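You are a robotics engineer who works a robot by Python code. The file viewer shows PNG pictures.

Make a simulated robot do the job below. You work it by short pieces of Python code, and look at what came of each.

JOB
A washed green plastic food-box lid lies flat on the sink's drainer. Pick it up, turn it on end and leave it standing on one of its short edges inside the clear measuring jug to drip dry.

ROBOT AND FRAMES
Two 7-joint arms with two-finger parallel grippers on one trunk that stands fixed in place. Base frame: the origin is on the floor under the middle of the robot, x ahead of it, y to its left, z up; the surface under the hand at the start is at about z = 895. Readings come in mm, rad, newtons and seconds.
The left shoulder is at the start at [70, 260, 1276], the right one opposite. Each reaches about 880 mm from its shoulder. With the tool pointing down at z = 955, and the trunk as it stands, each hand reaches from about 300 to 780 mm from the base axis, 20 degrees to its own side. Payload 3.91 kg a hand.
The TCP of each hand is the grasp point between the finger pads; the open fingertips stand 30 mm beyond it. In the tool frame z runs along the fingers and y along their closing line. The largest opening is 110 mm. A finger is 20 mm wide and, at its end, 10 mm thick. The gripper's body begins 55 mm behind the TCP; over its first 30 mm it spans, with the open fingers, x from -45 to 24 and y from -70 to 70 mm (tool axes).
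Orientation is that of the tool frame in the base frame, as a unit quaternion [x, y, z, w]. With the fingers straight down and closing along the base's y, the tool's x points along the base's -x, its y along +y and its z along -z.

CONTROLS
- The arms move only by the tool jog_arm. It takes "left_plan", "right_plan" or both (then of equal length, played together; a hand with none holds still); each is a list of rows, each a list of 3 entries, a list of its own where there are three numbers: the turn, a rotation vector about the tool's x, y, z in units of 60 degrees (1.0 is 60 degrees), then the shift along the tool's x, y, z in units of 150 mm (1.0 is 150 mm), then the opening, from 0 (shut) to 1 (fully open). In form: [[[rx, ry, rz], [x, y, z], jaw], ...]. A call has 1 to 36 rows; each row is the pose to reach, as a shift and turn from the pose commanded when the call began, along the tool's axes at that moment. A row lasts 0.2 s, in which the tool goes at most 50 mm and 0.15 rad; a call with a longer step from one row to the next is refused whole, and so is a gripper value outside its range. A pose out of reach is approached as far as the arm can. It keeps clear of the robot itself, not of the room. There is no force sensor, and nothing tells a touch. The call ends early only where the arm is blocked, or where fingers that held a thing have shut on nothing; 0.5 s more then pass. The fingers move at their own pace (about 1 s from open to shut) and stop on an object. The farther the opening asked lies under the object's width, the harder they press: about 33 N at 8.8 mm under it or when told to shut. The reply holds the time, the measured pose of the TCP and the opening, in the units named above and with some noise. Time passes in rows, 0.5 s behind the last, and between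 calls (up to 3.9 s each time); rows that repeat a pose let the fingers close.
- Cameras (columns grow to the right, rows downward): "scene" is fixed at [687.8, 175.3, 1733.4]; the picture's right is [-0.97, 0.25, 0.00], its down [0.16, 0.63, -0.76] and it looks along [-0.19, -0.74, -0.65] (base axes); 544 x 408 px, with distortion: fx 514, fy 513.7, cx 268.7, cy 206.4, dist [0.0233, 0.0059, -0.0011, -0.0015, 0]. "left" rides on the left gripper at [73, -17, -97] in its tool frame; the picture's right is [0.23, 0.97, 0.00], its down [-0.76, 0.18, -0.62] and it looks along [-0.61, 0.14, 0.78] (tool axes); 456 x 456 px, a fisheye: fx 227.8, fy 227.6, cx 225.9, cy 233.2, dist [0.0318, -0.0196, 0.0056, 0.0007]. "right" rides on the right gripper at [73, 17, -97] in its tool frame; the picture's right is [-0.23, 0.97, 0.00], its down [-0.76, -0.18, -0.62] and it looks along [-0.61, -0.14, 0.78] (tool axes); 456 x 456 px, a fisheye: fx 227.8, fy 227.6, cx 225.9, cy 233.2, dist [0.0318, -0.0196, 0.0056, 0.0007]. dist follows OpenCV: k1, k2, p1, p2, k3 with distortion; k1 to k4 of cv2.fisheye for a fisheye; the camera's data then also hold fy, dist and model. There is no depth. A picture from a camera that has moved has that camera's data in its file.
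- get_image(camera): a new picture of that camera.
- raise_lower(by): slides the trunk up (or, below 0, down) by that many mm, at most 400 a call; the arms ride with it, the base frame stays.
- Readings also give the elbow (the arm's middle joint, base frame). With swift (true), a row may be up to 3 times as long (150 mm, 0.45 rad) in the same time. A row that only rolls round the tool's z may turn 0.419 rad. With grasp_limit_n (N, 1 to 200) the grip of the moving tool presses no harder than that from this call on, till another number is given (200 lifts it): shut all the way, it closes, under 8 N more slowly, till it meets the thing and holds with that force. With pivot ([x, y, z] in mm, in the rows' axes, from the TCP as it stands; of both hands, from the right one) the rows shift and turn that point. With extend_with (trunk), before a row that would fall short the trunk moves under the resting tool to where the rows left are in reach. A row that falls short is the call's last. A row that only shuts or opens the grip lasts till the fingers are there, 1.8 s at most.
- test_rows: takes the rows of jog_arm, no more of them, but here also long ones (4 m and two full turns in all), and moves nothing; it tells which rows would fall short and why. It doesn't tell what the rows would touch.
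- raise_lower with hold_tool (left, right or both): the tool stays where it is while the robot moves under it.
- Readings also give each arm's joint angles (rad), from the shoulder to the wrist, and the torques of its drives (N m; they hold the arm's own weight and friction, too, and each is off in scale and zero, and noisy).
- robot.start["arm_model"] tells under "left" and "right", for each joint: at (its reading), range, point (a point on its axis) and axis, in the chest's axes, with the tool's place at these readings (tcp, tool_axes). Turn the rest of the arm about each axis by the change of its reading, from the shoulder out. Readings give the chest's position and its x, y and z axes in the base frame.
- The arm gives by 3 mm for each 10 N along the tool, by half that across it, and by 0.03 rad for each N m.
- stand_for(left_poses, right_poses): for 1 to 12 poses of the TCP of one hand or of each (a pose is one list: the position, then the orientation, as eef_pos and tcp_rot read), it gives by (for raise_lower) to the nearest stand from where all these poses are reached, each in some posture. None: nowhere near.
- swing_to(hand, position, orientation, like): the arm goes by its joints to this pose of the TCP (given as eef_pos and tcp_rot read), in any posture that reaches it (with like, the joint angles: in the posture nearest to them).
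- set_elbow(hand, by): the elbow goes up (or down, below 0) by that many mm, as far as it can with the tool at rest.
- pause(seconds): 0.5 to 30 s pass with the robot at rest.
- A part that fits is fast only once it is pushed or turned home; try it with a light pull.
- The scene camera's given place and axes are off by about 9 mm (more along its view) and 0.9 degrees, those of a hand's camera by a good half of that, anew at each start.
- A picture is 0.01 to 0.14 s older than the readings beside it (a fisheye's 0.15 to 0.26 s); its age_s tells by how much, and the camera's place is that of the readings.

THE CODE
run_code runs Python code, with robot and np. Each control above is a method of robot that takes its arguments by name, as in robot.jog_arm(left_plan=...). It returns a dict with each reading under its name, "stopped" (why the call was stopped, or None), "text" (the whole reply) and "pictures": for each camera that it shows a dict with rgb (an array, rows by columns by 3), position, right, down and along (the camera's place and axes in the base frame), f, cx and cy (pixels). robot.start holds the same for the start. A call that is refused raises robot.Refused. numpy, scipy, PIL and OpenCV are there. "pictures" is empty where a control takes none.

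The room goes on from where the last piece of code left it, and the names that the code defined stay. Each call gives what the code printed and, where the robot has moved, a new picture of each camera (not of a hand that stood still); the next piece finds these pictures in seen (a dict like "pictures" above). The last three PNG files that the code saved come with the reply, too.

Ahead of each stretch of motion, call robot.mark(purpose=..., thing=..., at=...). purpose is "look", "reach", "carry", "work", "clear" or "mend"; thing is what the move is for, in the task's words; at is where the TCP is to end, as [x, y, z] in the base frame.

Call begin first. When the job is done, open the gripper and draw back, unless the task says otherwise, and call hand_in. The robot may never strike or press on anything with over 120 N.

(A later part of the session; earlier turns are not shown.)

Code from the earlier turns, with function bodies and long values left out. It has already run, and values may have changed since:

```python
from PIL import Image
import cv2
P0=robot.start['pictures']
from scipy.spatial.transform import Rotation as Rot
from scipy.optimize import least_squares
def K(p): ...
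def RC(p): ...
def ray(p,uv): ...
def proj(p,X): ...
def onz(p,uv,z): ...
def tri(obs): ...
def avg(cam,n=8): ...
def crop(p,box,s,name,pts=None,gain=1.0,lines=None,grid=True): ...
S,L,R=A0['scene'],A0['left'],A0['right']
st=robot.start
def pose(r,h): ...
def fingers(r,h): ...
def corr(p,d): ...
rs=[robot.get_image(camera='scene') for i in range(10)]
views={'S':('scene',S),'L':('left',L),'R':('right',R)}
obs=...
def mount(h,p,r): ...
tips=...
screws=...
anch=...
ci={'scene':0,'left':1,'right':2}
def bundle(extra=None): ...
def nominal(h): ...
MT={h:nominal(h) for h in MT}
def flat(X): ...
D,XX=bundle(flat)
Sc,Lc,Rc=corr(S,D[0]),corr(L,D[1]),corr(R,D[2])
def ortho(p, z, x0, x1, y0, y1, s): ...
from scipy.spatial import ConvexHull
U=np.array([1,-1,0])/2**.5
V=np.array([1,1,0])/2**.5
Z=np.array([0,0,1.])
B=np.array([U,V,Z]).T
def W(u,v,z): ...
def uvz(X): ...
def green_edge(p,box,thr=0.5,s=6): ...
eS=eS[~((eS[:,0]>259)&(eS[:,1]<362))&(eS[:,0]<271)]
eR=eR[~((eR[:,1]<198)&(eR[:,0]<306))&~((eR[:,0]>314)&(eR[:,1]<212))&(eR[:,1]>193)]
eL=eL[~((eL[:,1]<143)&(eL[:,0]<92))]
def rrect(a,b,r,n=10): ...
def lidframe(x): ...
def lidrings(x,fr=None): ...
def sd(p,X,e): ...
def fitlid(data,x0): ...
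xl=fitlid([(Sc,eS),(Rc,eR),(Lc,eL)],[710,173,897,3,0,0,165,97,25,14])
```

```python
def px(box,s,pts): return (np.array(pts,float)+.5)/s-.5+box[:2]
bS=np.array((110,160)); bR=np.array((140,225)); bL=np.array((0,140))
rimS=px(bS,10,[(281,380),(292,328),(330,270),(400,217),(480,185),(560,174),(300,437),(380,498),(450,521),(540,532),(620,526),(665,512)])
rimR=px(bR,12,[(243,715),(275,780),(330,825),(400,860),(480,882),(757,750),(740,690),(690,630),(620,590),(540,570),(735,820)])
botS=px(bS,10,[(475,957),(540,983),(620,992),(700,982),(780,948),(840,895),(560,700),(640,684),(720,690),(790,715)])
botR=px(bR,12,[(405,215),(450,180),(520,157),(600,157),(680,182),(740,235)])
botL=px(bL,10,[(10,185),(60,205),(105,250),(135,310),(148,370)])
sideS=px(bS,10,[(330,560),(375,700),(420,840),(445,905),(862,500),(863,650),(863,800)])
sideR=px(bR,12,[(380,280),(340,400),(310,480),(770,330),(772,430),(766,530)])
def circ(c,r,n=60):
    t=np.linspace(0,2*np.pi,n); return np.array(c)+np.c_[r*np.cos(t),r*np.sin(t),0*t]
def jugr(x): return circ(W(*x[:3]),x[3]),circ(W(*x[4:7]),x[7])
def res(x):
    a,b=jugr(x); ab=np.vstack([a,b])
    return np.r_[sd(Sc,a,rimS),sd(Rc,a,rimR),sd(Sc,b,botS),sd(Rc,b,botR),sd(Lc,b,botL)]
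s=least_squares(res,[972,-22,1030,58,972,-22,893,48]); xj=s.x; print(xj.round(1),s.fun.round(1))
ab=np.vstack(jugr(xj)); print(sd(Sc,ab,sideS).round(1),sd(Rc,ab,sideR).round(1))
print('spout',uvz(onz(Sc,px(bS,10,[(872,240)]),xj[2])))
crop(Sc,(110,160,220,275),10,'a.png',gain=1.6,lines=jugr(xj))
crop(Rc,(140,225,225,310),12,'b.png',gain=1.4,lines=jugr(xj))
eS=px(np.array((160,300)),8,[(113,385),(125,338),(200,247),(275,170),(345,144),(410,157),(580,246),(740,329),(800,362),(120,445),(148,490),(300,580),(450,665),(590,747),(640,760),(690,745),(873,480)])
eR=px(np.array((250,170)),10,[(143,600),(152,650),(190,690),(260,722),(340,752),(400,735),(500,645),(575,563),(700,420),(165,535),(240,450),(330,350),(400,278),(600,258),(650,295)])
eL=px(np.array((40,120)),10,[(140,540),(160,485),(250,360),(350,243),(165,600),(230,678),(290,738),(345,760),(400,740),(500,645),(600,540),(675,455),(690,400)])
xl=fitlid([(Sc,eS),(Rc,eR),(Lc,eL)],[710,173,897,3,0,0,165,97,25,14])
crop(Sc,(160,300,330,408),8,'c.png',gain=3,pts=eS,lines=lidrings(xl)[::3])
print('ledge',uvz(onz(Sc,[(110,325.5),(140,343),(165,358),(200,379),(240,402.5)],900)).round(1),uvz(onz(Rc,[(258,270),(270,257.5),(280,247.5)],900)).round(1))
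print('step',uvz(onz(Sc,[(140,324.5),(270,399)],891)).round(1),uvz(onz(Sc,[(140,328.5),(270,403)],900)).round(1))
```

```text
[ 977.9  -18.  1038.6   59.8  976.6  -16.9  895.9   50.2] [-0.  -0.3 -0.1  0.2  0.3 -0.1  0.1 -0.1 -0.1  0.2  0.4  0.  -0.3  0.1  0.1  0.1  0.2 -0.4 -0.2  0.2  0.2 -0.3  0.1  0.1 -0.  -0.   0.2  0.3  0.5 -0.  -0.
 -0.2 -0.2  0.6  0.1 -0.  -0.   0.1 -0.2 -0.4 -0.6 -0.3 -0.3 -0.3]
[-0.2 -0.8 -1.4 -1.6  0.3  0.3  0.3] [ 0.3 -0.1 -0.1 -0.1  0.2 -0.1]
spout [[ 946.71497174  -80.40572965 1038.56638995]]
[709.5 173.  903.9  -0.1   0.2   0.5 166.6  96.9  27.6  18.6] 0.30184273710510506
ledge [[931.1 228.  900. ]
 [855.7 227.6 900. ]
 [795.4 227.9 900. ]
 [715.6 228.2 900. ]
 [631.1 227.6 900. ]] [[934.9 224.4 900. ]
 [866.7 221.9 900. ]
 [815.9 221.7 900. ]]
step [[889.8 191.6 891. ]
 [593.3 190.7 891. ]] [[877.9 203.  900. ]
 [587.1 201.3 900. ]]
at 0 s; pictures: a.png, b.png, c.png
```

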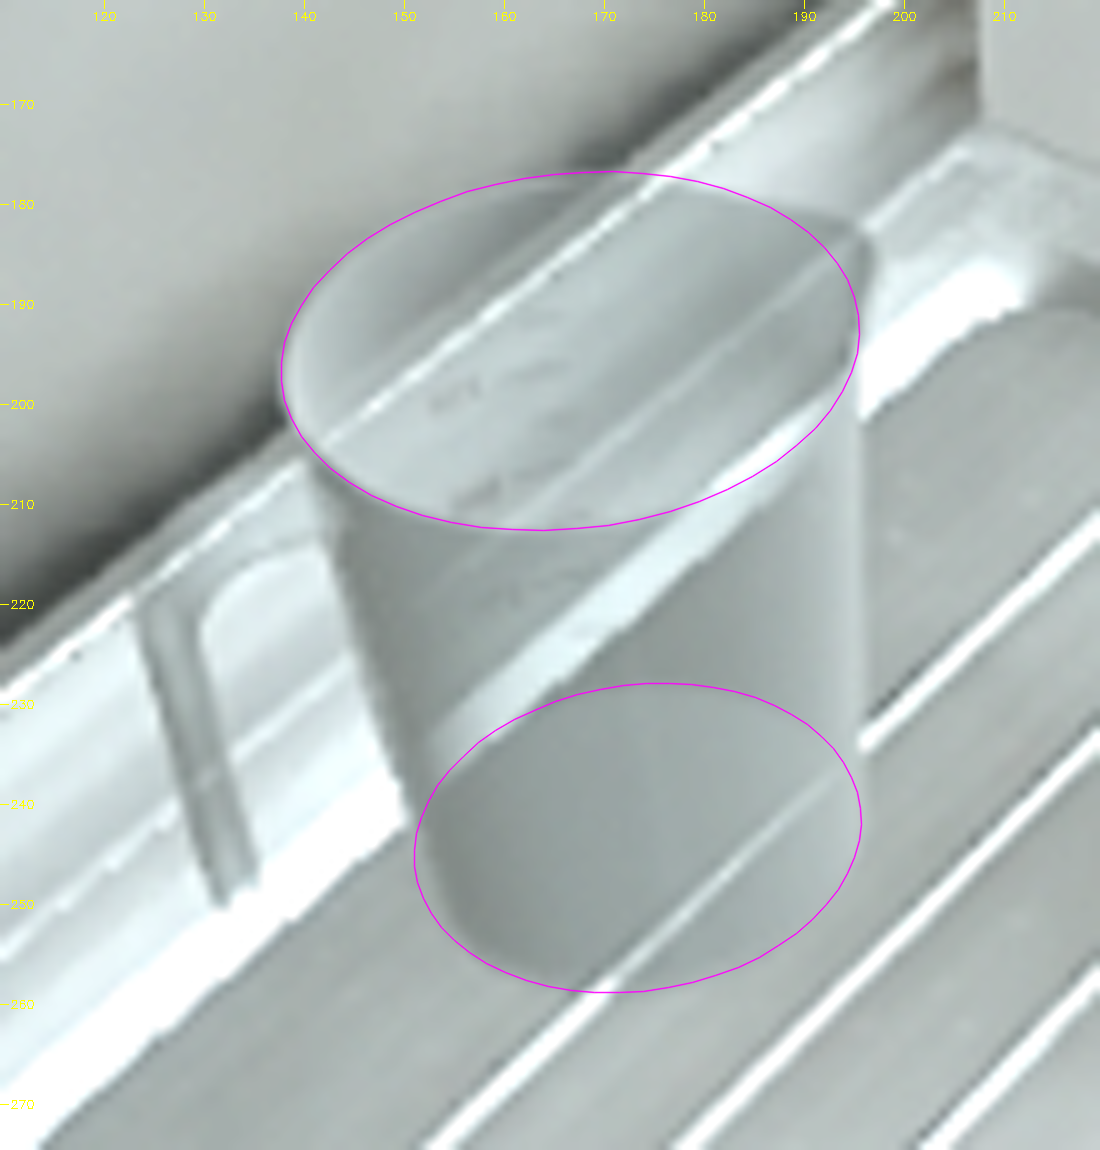

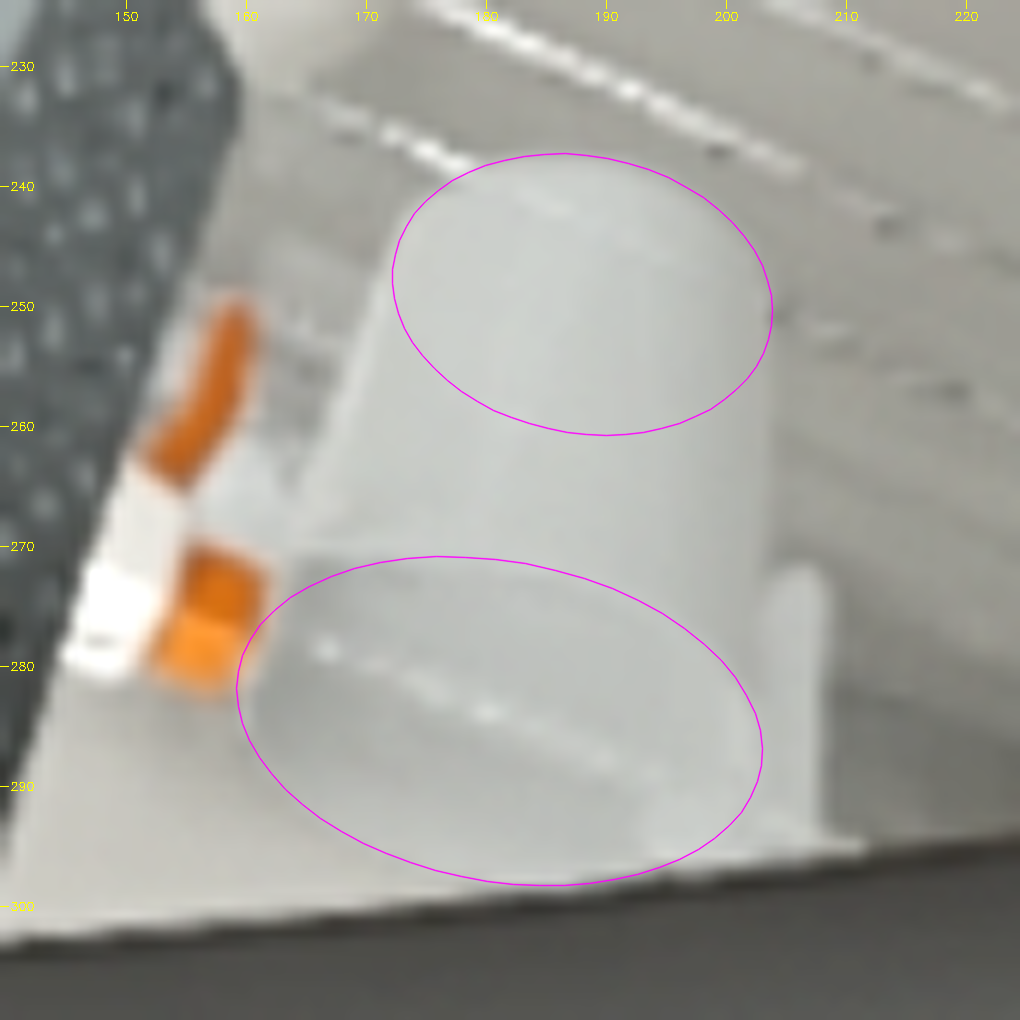

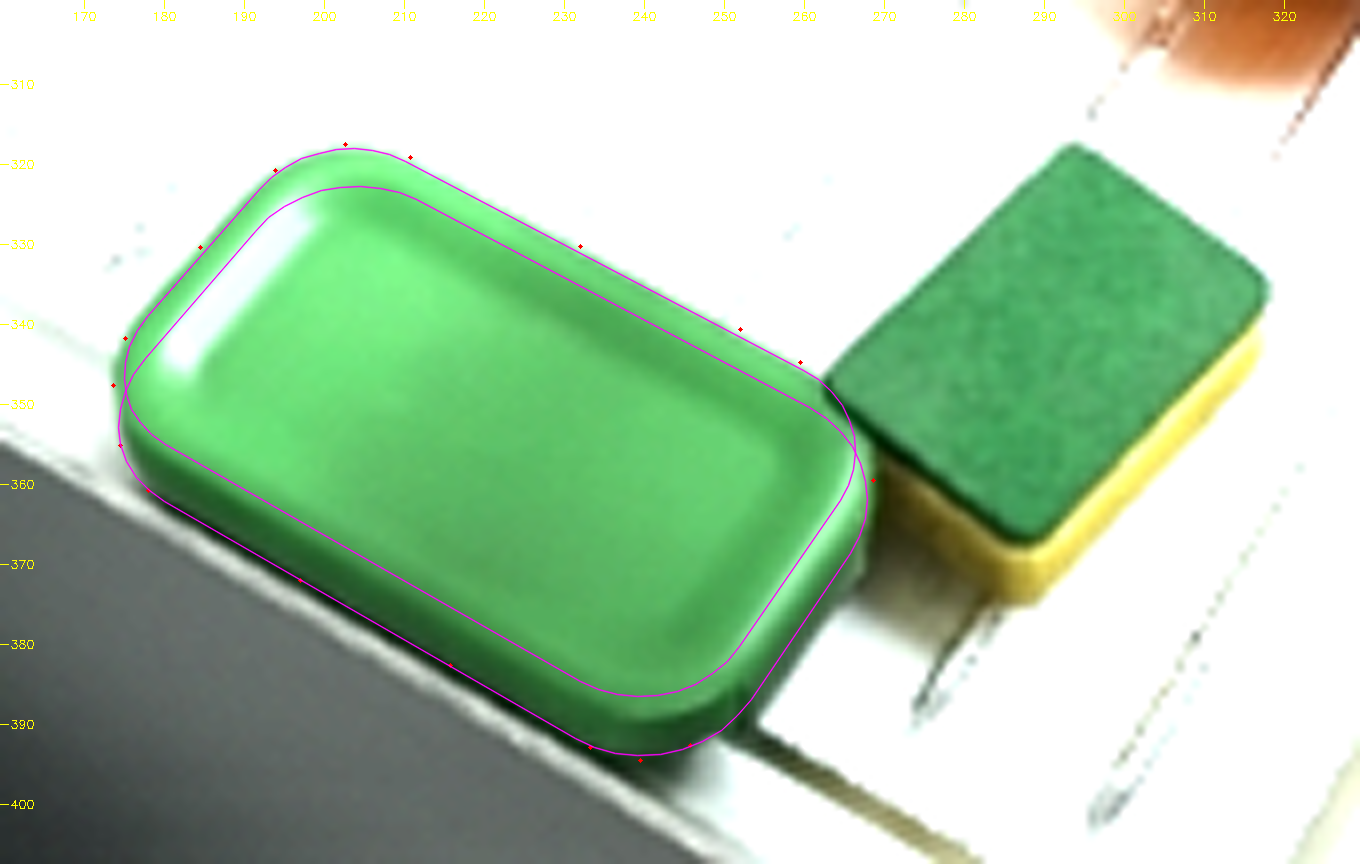

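```python
def ori(pitch,yaw):
    # pitch 0: fingers down, 90: fingers level toward the wall; yaw about z from the sink's u axis
    M0=np.array([[-1,0,0],[0,1,0],[0,0,-1.]]).T
    return B@Rot.from_euler('z',yaw,degrees=True).as_matrix()@Rot.from_euler('y',-pitch,degrees=True).as_matrix()@M0
def rows(cur,poses):
    t0,M0=cur
    return [[(Rot.from_matrix(M0.T@M).as_rotvec()/(np.pi/3)).tolist(),(M0.T@(t-t0)/150).tolist(),float(j)] for t,M,j in poses]
def pq(t,M): return list(map(float,np.r_[t,Rot.from_matrix(M).as_quat()]))
am=st['arm_model']['right']
def fk(q,chest=np.array([0,0,1276.])):
    Rm=np.eye(3); t=np.zeros(3); P=[]
    for a,p,d in zip(am['axis'],am['point'],np.array(q)-am['at']):
        p=np.array(p); P.append(Rm@p+t+chest); Rj=Rot.from_rotvec(np.array(a)*d).as_matrix()
        t=t+Rm@(p-Rj@p); Rm=Rm@Rj
    return Rm@np.array(am['tcp'])+t+chest,Rm@np.array(am['tool_axes']).T,np.array(P)
cur=pose(st,'right')
G=(W(762,173.5,934),ori(0,0.5),1)
PG=(W(762,173.5,1010),ori(0,0.5),1)
for yaw in (0,-15,-25):
    M=ori(90,yaw); Pl=W(977.5,-17.5,1052)-21*M[:,2]
    seq=[PG,G,PG,(Pl+Z*150,M,1),(Pl,M,1)]
    print(yaw,robot.stand_for(right_poses=[pq(t,M) for t,M,j in seq])['text'])
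    print(robot.test_rows(right_plan=rows(cur,seq))['text'])
```

```text
0 by: -100.0
right hand would fall short: row 1, 2, 3, 4, 5 (row 1: joint 1, 2 at its end (1 is at the shoulder); short by 60.0 mm and 0.087 rad; another posture of the arm reaches the last pose; with extend_with the robot looks for a place from which the rows are in reach)
-15 by: -100.0
right hand would fall short: row 1, 2, 3, 4, 5 (row 1: joint 1, 2 at its end (1 is at the shoulder); short by 60.0 mm and 0.087 rad; another posture of the arm reaches the last pose; with extend_with the robot looks for a place from which the rows are in reach)
-25 by: -100.0
right hand would fall short: row 1, 2, 3, 4, 5 (row 1: joint 1, 2 at its end (1 is at the shoulder); short by 60.0 mm and 0.087 rad; another posture of the arm reaches the last pose; with extend_with the robot looks for a place from which the rows are in reach)
at 0 s; pictures: scene
```

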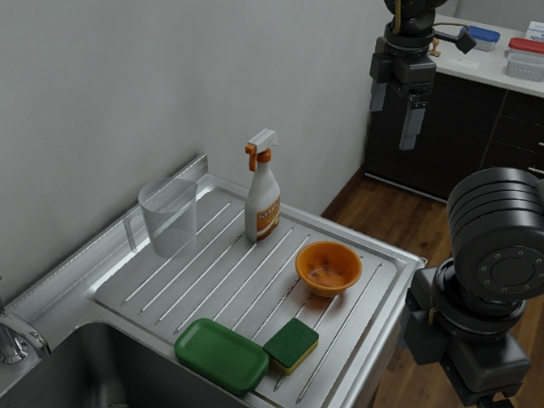

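```python
rng_=np.array(am['range']); q0=np.array(st['right_joint angles'])
AX=np.array(am['axis']); AX/=np.linalg.norm(AX,axis=1)[:,None]; PT=np.array(am['point']); AT=np.array(am['at'])
def rod(a,d):
    Kk=np.array([[0,-a[2],a[1]],[a[2],0,-a[0]],[-a[1],a[0],0]]); return np.eye(3)+np.sin(d)*Kk+(1-np.cos(d))*Kk@Kk
def fkj(q,cz):
    Rm=np.eye(3); t=np.array([0,0,cz*1.]); P=[]; A=[]
    for a,p,d in zip(AX,PT,q-AT):
        P.append(Rm@p+t); A.append(Rm@a); Rj=rod(a,d); t=t+Rm@(p-Rj@p); Rm=Rm@Rj
    x=Rm@np.array(am['tcp'])+t; P=np.array(P); A=np.array(A)
    return x,Rm@np.array(am['tool_axes']).T,P,np.vstack([np.cross(A,x-P).T/300,A.T])
def ik(t,M,q,cz,it=60,center=0.):
    q=np.array(q,float)
    for i in range(it):
        x,Mm,P,J=fkj(q,cz); e=np.r_[(t-x)/300,Rot.from_matrix(M@Mm.T).as_rotvec()]
        if np.linalg.norm(e)<1e-4 and not center: break
        Ji=J.T@np.linalg.inv(J@J.T+1e-3*np.eye(6)); dq=Ji@e
        if center and i<it-8:
            s=(q-rng_.mean(1))/(rng_[:,1]-rng_[:,0])*2; dq+=(np.eye(7)-Ji@J)@(-center*s**3)
        q=np.clip(q+dq/max(1,np.abs(dq).max()/.3),rng_[:,0],rng_[:,1])
    return q,np.linalg.norm(e)
def marg(q): return np.minimum(q-rng_[:,0],rng_[:,1]-q).min()
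rs_=np.random.RandomState(0)
M=ori(90,-20); PL=(W(977.5,-17.5,1052)-21*M[:,2],M,1)
for cz in (1276,1176,1076):
  for nm,(t,M,_) in (('G',G),('PL',PL)):
    sol={}
    for k in range(80):
        q,e=ik(t,M,rs_.uniform(rng_[:,0],rng_[:,1]) if k else q0,cz,80,0.2)
        if e<1e-3: sol.setdefault(tuple((q/.7).round()),q)
    print(cz,nm)
    for q in sol.values(): print('  ',q.round(2),round(marg(q),2),uvz(fkj(q,cz)[2][3]).round())
```

```text
1276 G
   [ 1.47  0.37 -1.8   0.37 -1.39  0.21  2.38] 0.08 [ 565.   45. 1234.]
   [ 0.85  0.2   0.16  1.03  0.04 -1.9   0.49] 0.11 [ 500.   21. 1055.]
   [ 0.87  0.22  0.    0.99  0.44 -1.9   0.19] 0.11 [ 504.   21. 1061.]
   [ 1.52  0.11  2.01  0.54  1.3   0.34 -1.5 ] 0.17 [ 545.   80. 1246.]
   [ 1.2   0.38 -0.06  0.32 -1.4  -1.38  1.84] 0.06 [ 571.    7. 1177.]
   [ 0.87  0.18  0.3   1.   -0.36 -1.9   0.79] 0.11 [ 501.   24. 1059.]
   [ 1.29  0.39 -0.4   0.21 -1.41 -1.07  1.9 ] 0.05 [ 574.   17. 1206.]
   [ 1.26  0.1   0.36  0.27  1.41 -1.25 -0.83] 0.05 [ 527.   91. 1189.]
1276 PL
   [ 0.89  0.74 -1.14  0.91  0.97 -1.03  0.88] 0.49 [ 569. -131. 1098.]
   [ 0.78  0.17  0.47  1.02  0.66 -0.03 -0.3 ] 0.57 [ 485.    9. 1031.]
   [ 1.57  0.6  -2.52  0.91 -0.97 -1.04 -2.94] 0.04 [ 601.  -45. 1251.]
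   [ 0.94  0.79 -1.3   0.94  0.91 -1.12  1.02] 0.55 [ 576. -140. 1114.]
   [ 0.75  0.24  0.27  0.99  0.78 -0.13 -0.14] 0.64 [ 494.  -14. 1028.]
   [ 0.83  0.69 -0.95  0.89  1.02 -0.91  0.73] 0.45 [ 559. -120. 1082.]
   [ 0.81  0.11  0.62  1.04  0.56  0.03 -0.42] 0.51 [ 479.   27. 1036.]
   [ 0.73  0.4  -0.13  0.92  0.95 -0.37  0.16] 0.52 [ 516.  -56. 1035.]
   [ 0.82  0.09  0.68  1.05  0.52  0.05 -0.47] 0.49 [ 477.   34. 1038.]
   [ 0.73  0.39 -0.11  0.92  0.94 -0.35  0.14] 0.52 [ 515.  -53. 1034.]
   [ 0.97 -0.03  1.13  1.1   0.17  0.14 -0.84] 0.37 [ 470.   80. 1071.]
   [ 1.01  0.82 -1.44  0.97  0.83 -1.2   1.18] 0.64 [ 583. -147. 1130.]
1176 G
   [ 1.74  0.06  2.08  0.76  1.33  0.5  -1.63] 0.14 [ 533.   94. 1226.]
1176 PL
   [ 0.88  0.14  0.5   1.21  0.68 -0.19 -0.54] 0.54 [496.  34. 961.]
   [ 1.03  0.86 -1.18  1.13  1.   -1.18  0.71] 0.46 [ 590. -156. 1047.]
   [ 1.82  0.67 -2.52  1.1  -1.07 -1.06 -3.  ] 0.0 [ 605.  -74. 1228.]
   [ 0.83  0.27  0.23  1.17  0.84 -0.32 -0.34] 0.63 [512.  -6. 953.]
   [ 1.35  0.99 -1.7   1.25  0.44 -1.39  1.47] 0.61 [ 605. -187. 1121.]
   [ 0.96  0.8  -1.    1.11  1.06 -1.08  0.55] 0.4 [ 583. -143. 1028.]
   [ 1.08  0.89 -1.29  1.14  0.95 -1.23  0.82] 0.52 [ 594. -163. 1060.]
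   [ 0.81  0.38  0.    1.14  0.95 -0.46 -0.17] 0.52 [527. -39. 955.]
   [ 0.91  0.75 -0.86  1.1   1.09 -1.    0.44] 0.38 [ 576. -132. 1013.]
   [ 0.82  0.3   0.17  1.17  0.87 -0.36 -0.29] 0.6 [516. -15. 953.]
   [ 0.84  0.22  0.32  1.19  0.79 -0.28 -0.4 ] 0.62 [507.   7. 954.]
   [ 0.84  0.64 -0.57  1.1   1.09 -0.82  0.23] 0.38 [ 562. -107.  988.]
1076 G
   [ 1.96  0.11  2.3   0.8   1.28  0.81 -1.67] 0.18 [ 529.   69. 1200.]
1076 PL
   [ 1.06  0.12  0.53  1.28  0.72 -0.28 -0.77] 0.52 [515.  64. 917.]
   [ 1.29  0.97 -1.34  1.27  0.78 -1.35  0.83] 0.66 [ 605. -180. 1017.]
   [ 1.02  0.19  0.39  1.26  0.8  -0.35 -0.67] 0.59 [525.  41. 908.]
   [ 0.96  0.45 -0.1   1.2   1.03 -0.64 -0.31] 0.44 [557. -37. 904.]
   [ 1.01  0.2   0.36  1.26  0.82 -0.36 -0.64] 0.6 [527.  36. 906.]
   [ 1.    0.67 -0.55  1.18  1.12 -0.92  0.02] 0.35 [582. -98. 931.]
   [ 0.96  0.53 -0.26  1.19  1.07 -0.74 -0.19] 0.39 [567. -60. 911.]
   [ 1.01  0.21  0.35  1.26  0.83 -0.37 -0.63] 0.61 [527.  35. 906.]
   [ 0.97  0.36  0.06  1.22  0.97 -0.53 -0.42] 0.5 [547. -12. 901.]
at 0 s; pictures: none, as the robot has not moved
```

```python
qG,e=ik(W(764,173.5,934),ori(3,0.5),[0.85,0.2,0.16,1.03,0.04,-1.9,0.49],1276); print(qG.round(2),e)
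PG=(W(758,173.5,1000),ori(14,0.5),1)
for seed in ([0.85,0.2,0.16,1.03,0.04,-1.9,0.49],[0.87,0.18,0.3,1.,-0.36,-1.9,0.79],[0.9,0.4,-0.3,1.,-0.36,-1.8,0.9]):
    qP,e=ik(PG[0],PG[1],seed,1276); print(qP.round(2),e)
    for s in np.linspace(0,1,11):
        x,M,P,J=fkj(q0+(qP-q0)*s,1276)
        d=PG[0]-cur[0]; d/=np.linalg.norm(d); o=x-cur[0]
        print('  tcp',x.round(),'z',M[:,2].round(2),'wrist',P[5].round(),'elbow',P[3].round(),'off',np.linalg.norm(o-d*(o@d)).round())
print('nozzle',*tri([(Sc,(250,145)),(Rc,(156.5,279))]))
```

```text
[ 0.83  0.2   0.13  1.07  0.04 -1.87  0.5 ] 6.908546789409766e-06
[ 0.79  0.24  0.02  1.36  0.04 -1.96  0.57] 9.057150794141839e-06
  tcp [ 313. -487. 1317.] z [-0. -0. -1.] wrist [ 314. -487. 1507.] elbow [  65. -520. 1553.] off 2.0
  tcp [ 384. -524. 1301.] z [ 0.33  0.05 -0.94] wrist [ 321. -533. 1480.] elbow [  59. -572. 1491.] off 57.0
  tcp [ 454. -558. 1300.] z [ 0.63  0.07 -0.77] wrist [ 333. -571. 1446.] elbow [  63. -611. 1421.] off 119.0
  tcp [ 514. -595. 1305.] z [ 0.85  0.02 -0.53] wrist [ 353. -599. 1407.] elbow [  79. -633. 1347.] off 181.0
  tcp [ 559. -636. 1305.] z [ 0.94 -0.11 -0.31] wrist [ 380. -615. 1363.] elbow [ 105. -638. 1272.] off 235.0
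  tcp [ 591. -675. 1285.] z [ 0.94 -0.3  -0.18] wrist [ 413. -617. 1319.] elbow [ 140. -626. 1203.] off 274.0
  tcp [ 615. -697. 1240.] z [ 0.85 -0.49 -0.19] wrist [ 454. -604. 1277.] elbow [ 183. -597. 1142.] off 289.0
  tcp [ 635. -688. 1172.] z [ 0.72 -0.6  -0.35] wrist [ 498. -574. 1239.] elbow [ 229. -552. 1094.] off 273.0
  tcp [ 652. -637. 1098.] z [ 0.56 -0.58 -0.59] wrist [ 544. -527. 1209.] elbow [ 276. -495. 1060.] off 220.0
  tcp [ 662. -542. 1035.] z [ 0.39 -0.42 -0.82] wrist [ 589. -462. 1190.] elbow [ 318. -426. 1042.] off 127.0
  tcp [ 659. -413. 1000.] z [ 0.17 -0.17 -0.97] wrist [ 626. -381. 1184.] elbow [ 352. -350. 1039.] off 0.0
[ 0.81  0.17  0.22  1.34 -0.4  -1.97  0.86] 1.116640088868068e-05
  tcp [ 313. -487. 1317.] z [-0. -0. -1.] wrist [ 314. -487. 1507.] elbow [  65. -520. 1553.] off 2.0
  tcp [ 378. -527. 1303.] z [ 0.32  0.03 -0.95] wrist [ 317. -533. 1483.] elbow [  59. -574. 1490.] off 57.0
  tcp [ 443. -564. 1300.] z [ 0.61  0.04 -0.79] wrist [ 327. -572. 1450.] elbow [  63. -612. 1418.] off 117.0
  tcp [ 498. -602. 1301.] z [ 0.81 -0.01 -0.58] wrist [ 344. -601. 1411.] elbow [  80. -634. 1341.] off 176.0
  tcp [ 542. -643. 1294.] z [ 0.91 -0.12 -0.39] wrist [ 369. -619. 1368.] elbow [ 107. -638. 1266.] off 227.0
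  tcp [ 576. -678. 1269.] z [ 0.91 -0.29 -0.28] wrist [ 402. -623. 1322.] elbow [ 144. -623. 1195.] off 263.0
  tcp [ 603. -695. 1221.] z [ 0.84 -0.44 -0.3 ] wrist [ 443. -610. 1278.] elbow [ 189. -592. 1135.] off 277.0
  tcp [ 627. -681. 1156.] z [ 0.73 -0.53 -0.44] wrist [ 489. -580. 1239.] elbow [ 237. -544. 1088.] off 261.0
  tcp [ 648. -627. 1087.] z [ 0.58 -0.5  -0.64] wrist [ 538. -532. 1208.] elbow [ 284. -483. 1056.] off 209.0
  tcp [ 661. -535. 1030.] z [ 0.4  -0.37 -0.84] wrist [ 585. -465. 1189.] elbow [ 326. -411. 1040.] off 120.0
  tcp [ 659. -413. 1000.] z [ 0.17 -0.17 -0.97] wrist [ 626. -381. 1184.] elbow [ 359. -332. 1041.] off 0.0
[ 0.8   0.19  0.18  1.34 -0.32 -1.97  0.8 ] 1.7317141419361853e-06
  tcp [ 313. -487. 1317.] z [-0. -0. -1.] wrist [ 314. -487. 1507.] elbow [  65. -520. 1553.] off 2.0
  tcp [ 379. -526. 1303.] z [ 0.32  0.04 -0.95] wrist [ 318. -533. 1482.] elbow [  59. -573. 1490.] off 57.0
  tcp [ 445. -562. 1299.] z [ 0.61  0.05 -0.79] wrist [ 328. -572. 1449.] elbow [  63. -612. 1418.] off 117.0
  tcp [ 501. -601. 1301.] z [ 0.82  0.   -0.57] wrist [ 346. -601. 1410.] elbow [  79. -634. 1342.] off 176.0
  tcp [ 546. -641. 1295.] z [ 0.92 -0.12 -0.38] wrist [ 371. -618. 1367.] elbow [ 107. -638. 1267.] off 228.0
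  tcp [ 579. -676. 1271.] z [ 0.92 -0.29 -0.26] wrist [ 404. -621. 1321.] elbow [ 144. -624. 1197.] off 265.0
  tcp [ 606. -694. 1224.] z [ 0.85 -0.45 -0.28] wrist [ 445. -609. 1278.] elbow [ 188. -593. 1136.] off 279.0
  tcp [ 629. -681. 1159.] z [ 0.73 -0.54 -0.42] wrist [ 491. -579. 1239.] elbow [ 235. -546. 1088.] off 263.0
  tcp [ 649. -629. 1089.] z [ 0.58 -0.52 -0.63] wrist [ 539. -530. 1209.] elbow [ 282. -485. 1056.] off 210.0
  tcp [ 661. -536. 1031.] z [ 0.4  -0.38 -0.84] wrist [ 586. -464. 1190.] elbow [ 324. -414. 1040.] off 121.0
  tcp [ 659. -413. 1000.] z [ 0.17 -0.17 -0.97] wrist [ 626. -381. 1184.] elbow [ 357. -335. 1040.] off 0.0
nozzle [ 507.6 -665.8 1162.6] [array([0.2, 0.4]), array([-0.2,  0.4])]
at 0 s; pictures: none, as the robot has not moved
```

```python
def segd(P,a,b):
    d=b-a; s=np.clip((P-a)@d/(d@d),0,1); return np.linalg.norm(P-a-s[:,None]*d,axis=1)
OB={'bottle':(np.array([470,-705,900.]),np.array([470,-705,1135.]),50),
    'head':(np.array([507,-666,1148.]),np.array([440,-735,1148.]),20),
    'jug':(W(977,-17,900),W(977,-17,1010),68),
    'lefthand':(np.array([440,-57,1290.]),np.array([450,-57,1500.]),95),
    'bowl':(np.array([375,-515,890.]),np.array([375,-515,891.]),95)}
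def spheres(q,cz=1276):
    x,M,P,J=fkj(q,cz)
    g=np.array([[0,60,20],[0,-60,20],[0,62,-25],[0,-62,-25],[-10,45,-85],[-10,-45,-85],[-10,0,-90],[0,0,-140],[85,17,-110]])
    C=np.vstack([x+g@M.T,P[5],P[4],(P[3]+P[4])/2,P[3],(P[1]+P[3])/2]); r=np.array([18,18,25,25,42,42,45,45,25,55,50,55,65,60])
    return C,r,x
def clear(q,cz=1276):
    C,r,x=spheres(q,cz); return np.array([(segd(C,a,b)-r-rr).min() for a,b,rr in OB.values()]),x
out=[]
for (u,v,z,pt) in [(750,173,1030,20),(745,173,1080,30),(740,173,1130,42),(735,150,1180,52),(730,130,1230,65)]:
  for yaw in (0,15,30):
    for seed in ([0.8,0.2,0.1,1.4,0.04,-1.8,0.49],[0.87,0.0,0.6,1.4,-1,-1.8,1.3],[0.9,0.7,-0.6,1.4,1,-1.8,0.],[0.9,0.5,-0.2,1.4,-1,-1.8,1.5]):
        t=W(u,v,z); q,e=ik(t,ori(pt,yaw),seed,1276)
        if e>1e-3: continue
        cs=[clear(q0+(q-q0)*s) for s in np.linspace(0,1,21)]
        xs=np.array([c[1] for c in cs]); off=segd(xs,cur[0],t).max()
        print((u,v,z,pt,yaw),q.round(2),'marg %.2f off %.0f'%(marg(q),off),np.min([c[0] for c in cs],0).round(),'len',np.linalg.norm(np.diff(xs,axis=0),axis=1).sum().round())
```

```text
(750, 173, 1030, 20, 0) [ 0.77  0.27 -0.06  1.49  0.06 -1.99  0.62] marg 0.02 off 266 [ 37.  18.  30. 202.  22.] len 751.0
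(750, 173, 1030, 20, 15) [ 0.75  0.21  0.09  1.52 -0.05 -1.96  0.37] marg 0.04 off 262 [ 39.  24.  30. 209.  20.] len 747.0
(750, 173, 1030, 20, 30) [ 0.76  0.15  0.25  1.53 -0.15 -1.95  0.1 ] marg 0.05 off 265 [ 30.  17.  29. 202.  17.] len 758.0
(745, 173, 1080, 30, 15) [ 0.75  0.25  0.02  1.68 -0.04 -1.96  0.41] marg 0.05 off 228 [ 62.  51.  77. 179.  20.] len 661.0
(745, 173, 1080, 30, 30) [ 0.75  0.14  0.24  1.7  -0.14 -1.94  0.09] marg 0.07 off 234 [ 58.  48.  80. 195.  17.] len 680.0
(740, 173, 1130, 42, 0) [ 0.83  0.44 -0.32  1.76  0.02 -2.01  0.82] marg 0.00 off 200 [ 74.  68. 116. 130.  35.] len 591.0
(740, 173, 1130, 42, 15) [ 0.75  0.32 -0.07  1.83 -0.04 -1.91  0.49] marg 0.09 off 189 [ 82.  76. 127. 147.  21.] len 577.0
(740, 173, 1130, 42, 15) [ 0.94  0.61 -0.72  1.77  1.02 -2.    0.02] marg 0.01 off 238 [ 78.  65. 130. 144.  62.] len 669.0
(740, 173, 1130, 42, 15) [ 0.85  0.02  0.45  1.77 -1.05 -2.    0.94] marg 0.01 off 185 [ 69.  52. 109. 147.  22.] len 568.0
(740, 173, 1130, 42, 30) [ 0.74  0.14  0.22  1.85 -0.12 -1.87  0.09] marg 0.13 off 199 [ 85.  76. 129. 172.  16.] len 602.0
(740, 173, 1130, 42, 30) [ 0.98 -0.15  0.84  1.77 -1.28 -2.    0.59] marg 0.00 off 209 [ 67.  52. 111. 110.  29.] len 607.0
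(740, 173, 1130, 42, 30) [ 0.82  0.48 -0.4   1.8   1.02 -1.95 -0.42] marg 0.06 off 248 [ 84.  71. 127. 149.  34.] len 720.0
(740, 173, 1130, 42, 30) [ 0.93 -0.11  0.73  1.79 -1.1  -1.96  0.53] marg 0.04 off 202 [ 73.  62. 116. 133.  25.] len 595.0
(735, 150, 1180, 52, 15) [ 0.75  0.4  -0.09  1.98 -0.05 -1.9   0.51] marg 0.11 off 155 [101.  97. 175. 137.  23.] len 505.0
(735, 150, 1180, 52, 15) [ 0.91 -0.04  0.58  1.92 -1.24 -2.01  0.92] marg 0.00 off 160 [ 92.  78. 156. 137.  26.] len 501.0
(735, 150, 1180, 52, 15) [ 0.99  0.74 -0.83  1.94  1.   -1.97  0.14] marg 0.04 off 201 [ 99.  93. 179. 137.  87.] len 580.0
(735, 150, 1180, 52, 15) [ 0.86  0.03  0.46  1.94 -1.04 -1.97  0.86] marg 0.04 off 154 [ 97.  87. 160. 137.  23.] len 494.0
(735, 150, 1180, 52, 30) [ 0.75  0.14  0.26  2.   -0.09 -1.85  0.02] marg 0.16 off 175 [110. 103. 176. 171.  17.] len 548.0
(735, 150, 1180, 52, 30) [ 1.04 -0.2   0.93  1.94 -1.25 -1.95  0.41] marg 0.06 off 192 [ 93.  87. 162.  85.  33.] len 555.0
(735, 150, 1180, 52, 30) [ 0.83  0.57 -0.43  1.96  1.08 -1.92 -0.4 ] marg 0.09 off 220 [115. 104. 173. 149.  41.] len 661.0
(735, 150, 1180, 52, 30) [ 0.96 -0.15  0.8   1.96 -1.05 -1.92  0.35] marg 0.09 off 183 [ 98.  96. 166. 115.  26.] len 541.0
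(730, 130, 1230, 65, 0) [ 0.92  0.67 -0.49  2.03 -0.11 -2.    1.04] marg 0.01 off 136 [ 87.  87. 207. 100.  69.] len 463.0
(730, 130, 1230, 65, 15) [ 0.75  0.51 -0.14  2.11 -0.08 -1.82  0.61] marg 0.19 off 113 [111. 108. 222. 132.  27.] len 435.0
(730, 130, 1230, 65, 15) [ 0.9  -0.01  0.56  2.07 -1.28 -1.9   0.92] marg 0.11 off 121 [ 99. 100. 207. 132.  26.] len 431.0
(730, 130, 1230, 65, 15) [ 1.07  0.88 -0.95  2.09  0.92 -1.85  0.33] marg 0.15 off 152 [113. 112. 224. 132. 124.] len 486.0
(730, 130, 1230, 65, 15) [ 0.84  0.1   0.41  2.08 -1.03 -1.87  0.87] marg 0.14 off 112 [ 99.  98. 211. 132.  24.] len 425.0
(730, 130, 1230, 65, 30) [ 0.75  0.12  0.31  2.13 -0.04 -1.75 -0.09] marg 0.26 off 150 [134. 131. 219. 171.  16.] len 509.0
(730, 130, 1230, 65, 30) [ 1.08 -0.25  1.01  2.1  -1.17 -1.8   0.22] marg 0.15 off 175 [119. 120. 212.  65.  37.] len 515.0
(730, 130, 1230, 65, 30) [ 0.82  0.64 -0.44  2.1   1.16 -1.8  -0.42] marg 0.21 off 192 [144. 138. 218. 149.  46.] len 616.0
(730, 130, 1230, 65, 30) [ 0.99 -0.19  0.86  2.11 -0.96 -1.78  0.17] marg 0.21 off 164 [123. 123. 215.  99.  28.] len 501.0
at 0 s; pictures: none, as the robot has not moved
```

```python
bwS=px(np.array((190,120)),6,[(630,855),(665,785),(740,735),(820,723),(930,750),(1005,815),(1033,885)])
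bwR=px(np.array((90,30)),6,[(590,700),(640,570),(790,505),(930,560),(991,690),(935,830),(795,885),(650,830)])
s=least_squares(lambda x:np.r_[sd(Sc,circ(x[:3],x[3]),bwS),sd(Rc,circ(x[:3],x[3]),bwR)],[375,-515,955,70]); xb=s.x; print('bowl',xb.round(1))
def bowl_d(P):
    return np.hypot(max(np.hypot(*(P[:2]-xb[:2]))-xb[3],0),P[2]-xb[2])
def Mp(p,y,z):
    M=ori(p,y); return (W(977.5,-17.5,z)-21*M[:,2],M)
for cz in (1276,1326):
    print(cz); q=np.array([0.8,0.4,-0.15,1.9,-0.05,-1.9,0.51])
    for t,M in [(W(735,150,1180),ori(55,10)),(W(750,173,1080),ori(33,3)),(W(758,173,1000),ori(15,0)),(W(764,173,934),ori(3,0)),(W(775,173,1000),ori(15,0)),(W(820,140,1100),ori(45,-5)),(W(880,70,1180),ori(75,-15)),Mp(93,-20,1205),Mp(93,-20,1130),Mp(93,-20,1052)]:
        q,e=ik(t,M,q,cz); P=fkj(q,cz)[2]
        print(q.round(2),'e %.4f marg %.2f'%(e,marg(q)),P[3].round(),round(bowl_d(P[3])),clear(q,cz)[0].round())
```

```text
bowl [ 374.5 -516.   948.8   70. ]
1276
[ 0.77  0.5  -0.24  1.98 -0.05 -1.9   0.71] e 0.0000 marg 0.11 [ 325. -434. 1055.] 109 [193. 180. 204. 124.  30.]
[ 0.77  0.35 -0.17  1.66  0.03 -1.96  0.67] e 0.0000 marg 0.05 [ 340. -385. 1041.] 113 [216. 200. 169. 167.  41.]
[ 0.78  0.25 -0.01  1.37  0.08 -1.95  0.56] e 0.0000 marg 0.05 [ 350. -353. 1037.] 130 [213. 200. 164. 210.  60.]
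[ 0.82  0.2   0.11  1.07  0.09 -1.87  0.48] e 0.0000 marg 0.13 [ 362. -340. 1048.] 145 [208. 217. 143. 199.  75.]
[ 0.82  0.26 -0.01  1.29  0.09 -1.91  0.54] e 0.0000 marg 0.10 [ 358. -356. 1048.] 134 [209. 195. 150. 206.  64.]
[ 0.83  0.53 -0.34  1.55  0.09 -1.77  0.81] e 0.0000 marg 0.24 [ 334. -442. 1073.] 125 [173. 152. 106. 210.  41.]
[ 1.15  0.93 -1.09  1.56  0.1  -1.63  1.35] e 0.0000 marg 0.38 [ 302. -547. 1188.] 239 [115.  90. 105. 238. 148.]
[ 1.54  1.02 -1.84  1.31  0.23 -1.43  1.63] e 0.0000 marg 0.57 [ 293. -567. 1262.] 314 [ 72.  51.  71. 286. 192.]
[ 1.43  0.96 -1.91  1.22  0.31 -1.42  1.74] e 0.0000 marg 0.59 [ 305. -554. 1231.] 283 [ 54.  34.  37. 278. 134.]
[ 1.27  0.87 -1.92  1.05  0.34 -1.37  1.84] e 0.0000 marg 0.64 [ 320. -532. 1188.] 239 [ 54.  70. -13. 267.  76.]
1326
[ 0.67  0.54 -0.28  1.97 -0.04 -1.8   0.8 ] e 0.0000 marg 0.21 [ 297. -446. 1086.] 141 [196. 180. 204. 124.  61.]
[ 0.69  0.35 -0.18  1.63  0.04 -1.85  0.71] e 0.0000 marg 0.16 [ 320. -385. 1069.] 140 [216. 200. 169. 167.  67.]
[ 0.72  0.23  0.    1.31  0.07 -1.84  0.58] e 0.0000 marg 0.17 [ 336. -348. 1070.] 158 [213. 200. 164. 200.  88.]
[ 0.79  0.19  0.13  0.97  0.06 -1.74  0.49] e 0.0000 marg 0.27 [ 356. -337. 1088.] 178 [208. 217. 143. 187. 106.]
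[ 0.76  0.24  0.01  1.24  0.08 -1.8   0.55] e 0.0000 marg 0.21 [ 345. -351. 1081.] 164 [209. 195. 150. 196.  92.]
[ 0.75  0.53 -0.38  1.52  0.13 -1.68  0.85] e 0.0000 marg 0.33 [ 318. -443. 1104.] 157 [173. 152. 106. 210.  72.]
[ 1.13  0.93 -1.22  1.52  0.23 -1.59  1.37] e 0.0000 marg 0.42 [ 300. -546. 1229.] 280 [115.  90. 105. 238. 182.]
[ 1.44  0.99 -1.87  1.25  0.37 -1.42  1.62] e 0.0000 marg 0.59 [ 301. -559. 1287.] 339 [ 72.  51.  71. 280. 192.]
[ 1.3   0.91 -1.9   1.11  0.41 -1.38  1.72] e 0.0000 marg 0.62 [ 314. -540. 1249.] 300 [ 54.  34.  37. 268. 132.]
[ 1.14  0.79 -1.86  0.88  0.41 -1.3   1.84] e 0.0000 marg 0.70 [ 327. -508. 1198.] 249 [ 54.  70. -13. 253.  75.]
at 0 s; pictures: none, as the robot has not moved
```

```python
t=W(738,155,1165); M=ori(55,10)
q,e=ik(t,M,[0.77,0.4,-0.12,1.95,-0.05,-1.88,0.55],1276); print(q.round(2),e)
cs=[clear(q0+(q-q0)*s) for s in np.linspace(0,1,21)]; print(np.min([c[0] for c in cs],0).round(),segd(np.array([c[1] for c in cs]),cur[0],t).max())
robot.mark(purpose='reach',thing='green plastic food-box lid',at=W(764,173.5,934).tolist())
r=robot.swing_to(hand='right',position=t.tolist(),orientation=Rot.from_matrix(M).as_quat().tolist(),like=q.tolist()); print(r['text'])
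r1=r
```

```text
[ 0.74  0.5  -0.25  1.96 -0.07 -1.86  0.75] 1.9623569321277437e-07
[ 94.  92. 162. 124.  26.] 144.9453777376981
time_s: 4.5
left_eef_pos: [454.9, -57.3, 1284.9]
left_tcp_rot: [-0.001, 1.0, 0.0, 0.0]
left_gripper_width: 110.0
left_joint angles: [2.646, -0.23, -2.276, 1.529, -0.501, 1.065, -2.723]
left_joint torques: [14.56, 8.59, 2.28, -6.31, -0.04, 0.04, -0.02]
left_elbow: [259.6, 150.8, 1584.3]
right_eef_pos: [632.0, -411.8, 1165.0]
right_tcp_rot: [0.267, 0.846, -0.137, 0.441]
right_gripper_width: 110.2
right_joint angles: [1.285, 0.815, -1.401, 1.883, 1.363, -1.991, 0.225]
right_joint torques: [18.13, 2.21, 12.2, 0.68, -0.01, 1.13, 0.12]
right_elbow: [343.6, -515.0, 1198.3]
trunk travel left (down, up): [-786.0, 154.0]
chest position: [-0.7, -0.3, 1274.3]
chest axes: [[1.0, 0.0, -0.0002], [0.0, 1.0, 0.0001], [0.0002, -0.0001, 1.0]]
at 4 s; pictures: scene, right
```

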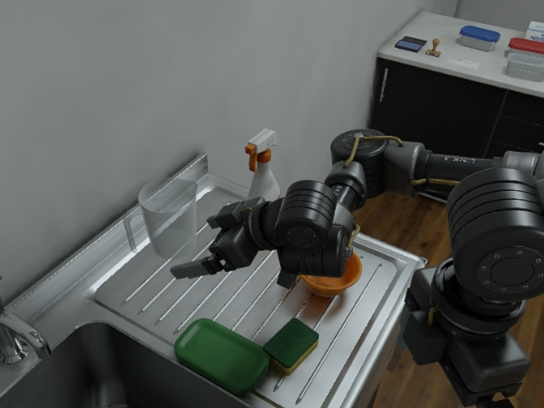

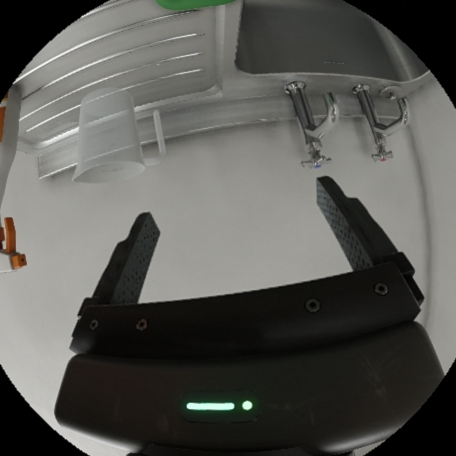

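```python
from scipy.interpolate import PchipInterpolator, CubicSpline
R1=avg('right'); S1=avg('scene')
print(R1['position'],seen['right']['position'])
R1c=corr(R1,D[2])
crop(R1c,(20,70,180,200),8,'a.png',gain=1.5,lines=jugr(xj),pts=proj(R1c,list(XX.values())))
crop(R1c,(100,0,280,120),7,'b.png',gain=1.5,lines=lidrings(xl)[::3],pts=proj(R1c,list(XX.values())))
crop(corr(S1,D[0]),(160,190,280,290),9,'c.png',gain=2,lines=fingers(r1,'right'))
def path(keys,n,ease=True):
    keys=np.array(keys,float); d=np.linalg.norm(np.diff(keys[:,:5],axis=0)*[1,1,1,4,4],axis=1); s=np.r_[0,np.cumsum(d)]/d.sum()
    f=PchipInterpolator(s,keys); x=np.arange(1,n+1)/n
    if ease: x=.4*x+.6*(3*x*x-2*x**3)
    return [(W(*k[:3]),ori(k[3],k[4]),float(np.clip(k[5],0,1))) for k in f(x)]
cmd=(t,M)
pa=path([[738,155,1165,55,10,1],[750,170,1080,35,4,1],[758,173.5,1000,16,.5,1],[763,173.5,934,3,.5,1]],12)
print(robot.test_rows(right_plan=rows(cmd,pa))['text'])
```

```text
[ 543.4 -327.9 1161.3] [ 543.4 -327.9 1161.3]
every row is in reach
at 4 s; pictures: scene, a.png, b.png, c.png
```

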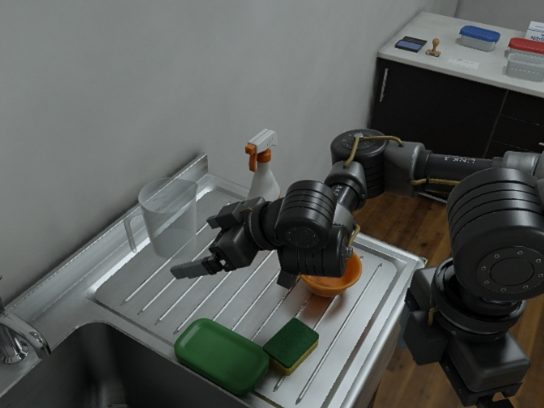

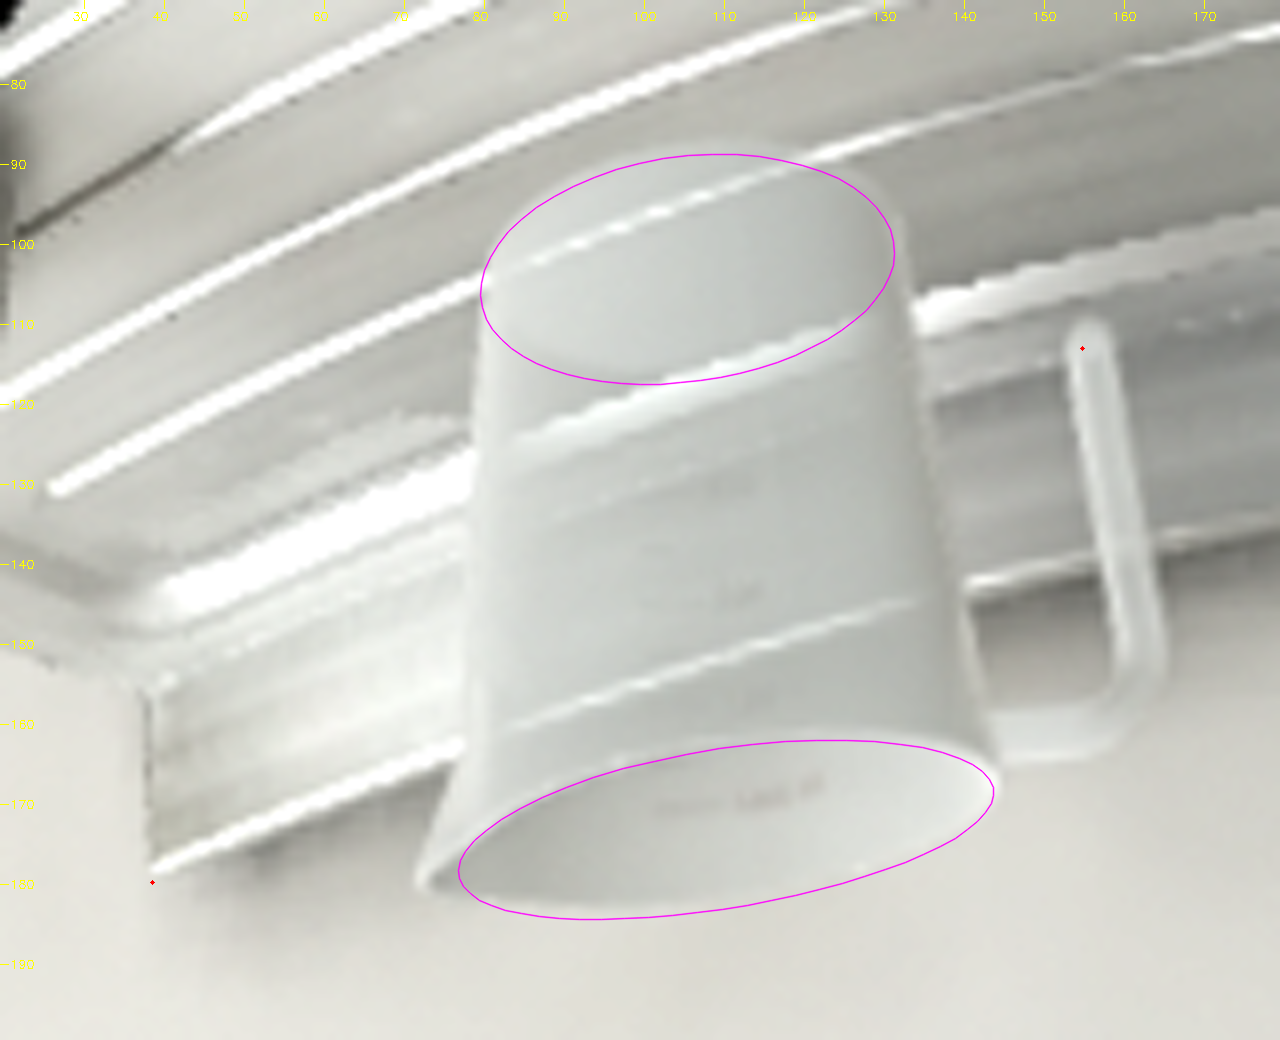

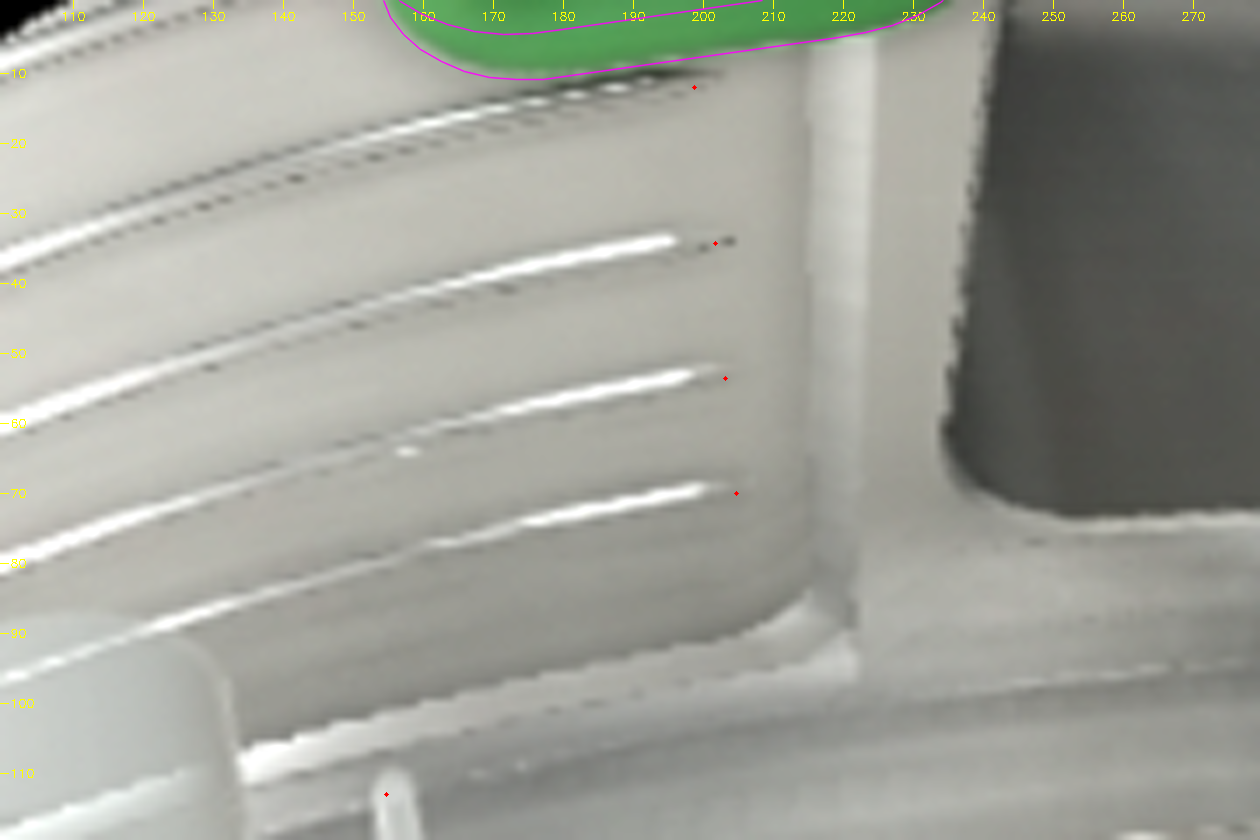

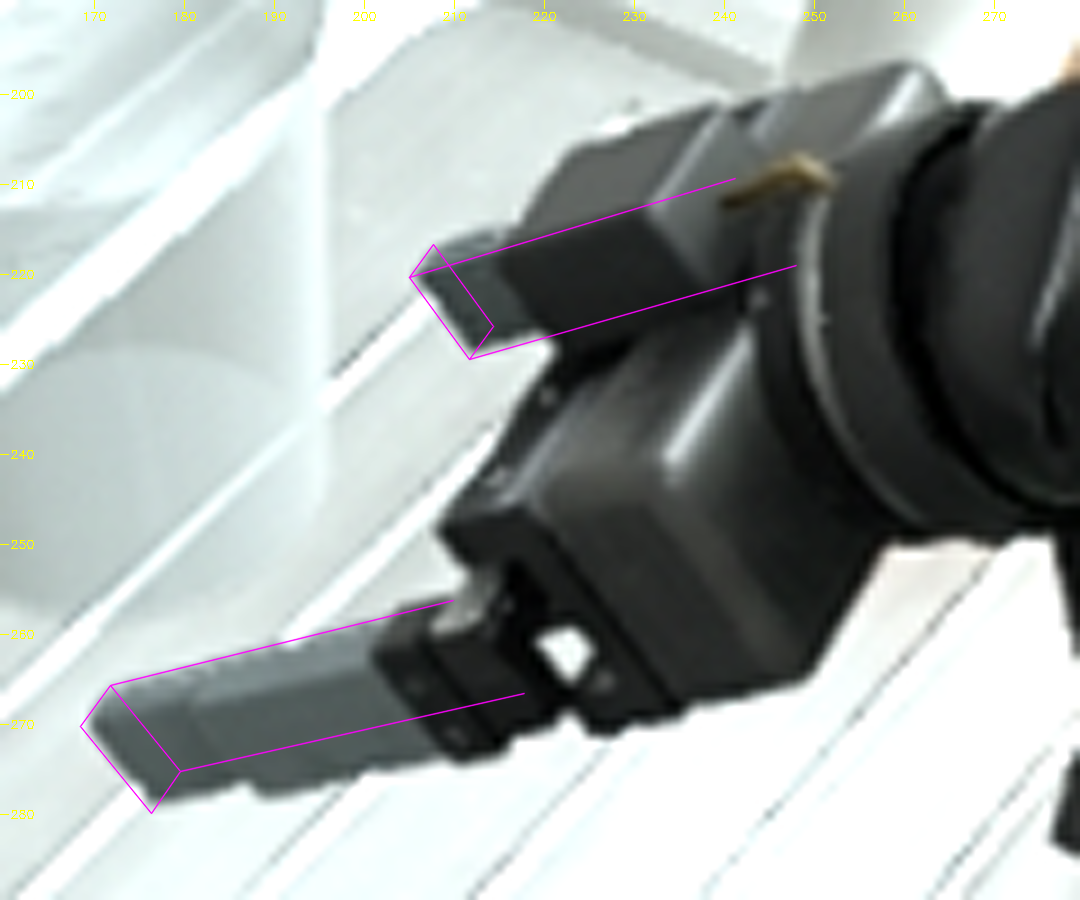

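```python
def jugkey(z,yaw=-30,p=93,j=0): 
    a=uvz(Mp(p,yaw,z)[0]); return [a[0],a[1],a[2],p,yaw,j]
pb=path([[763,173.5,934,3,.5,0],[768,173,990,12,0,0],[815,140,1110,45,-8,0],[890,65,1190,80,-22,0],jugkey(1205)],16)+path([jugkey(1205),jugkey(1052)],5)
tx=robot.test_rows(right_plan=rows(cmd,pa+pb))['text']; print(tx)
p1=path([[738,155,1165,55,10,1],[750,170,1080,35,4,1],[758,173.5,1005,17,.5,1],[760,173.5,970,10,.5,1]],11)
p2=path([[760,173.5,970,10,.5,1],[763,173.5,934,3,.5,1]],4)
ty=robot.test_rows(right_plan=rows(cmd,p1+p2))['text']; print(ty)
def go(ps,**k):
    global cmd
    r=robot.jog_arm(right_plan=rows(cmd,ps),**k); cmd=ps[-1][:2]
    t,M=pose(r,'right')
    print('stopped',r['stopped'],'uvz',uvz(t).round(1),'err',uvz(t-cmd[0]).round(1),np.degrees(uvz(Rot.from_matrix(M@cmd[1].T).as_rotvec())).round(2),'w',r['right_gripper_width'])
    print(r['right_joint angles'],r['right_joint torques'],r['right_elbow'],r['chest position'])
    return r
if 'every row' in tx and 'every row' in ty:
    r2=go(p1)
```

```text
every row is in reach
every row is in reach
stopped None uvz [760.3 172.1 970.6] err [ 0.3 -1.4  0.6] [ 0.   -0.04  0.13] w 110.2
[0.787, 0.236, 0.0, 1.258, 0.19, -1.92, 0.443] [19.99, 4.48, 2.11, 5.32, -0.04, 0.32, 0.12] [351.9, -350.1, 1041.4] [-0.0, -0.8, 1275.7]
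at 9 s; pictures: scene, right
```

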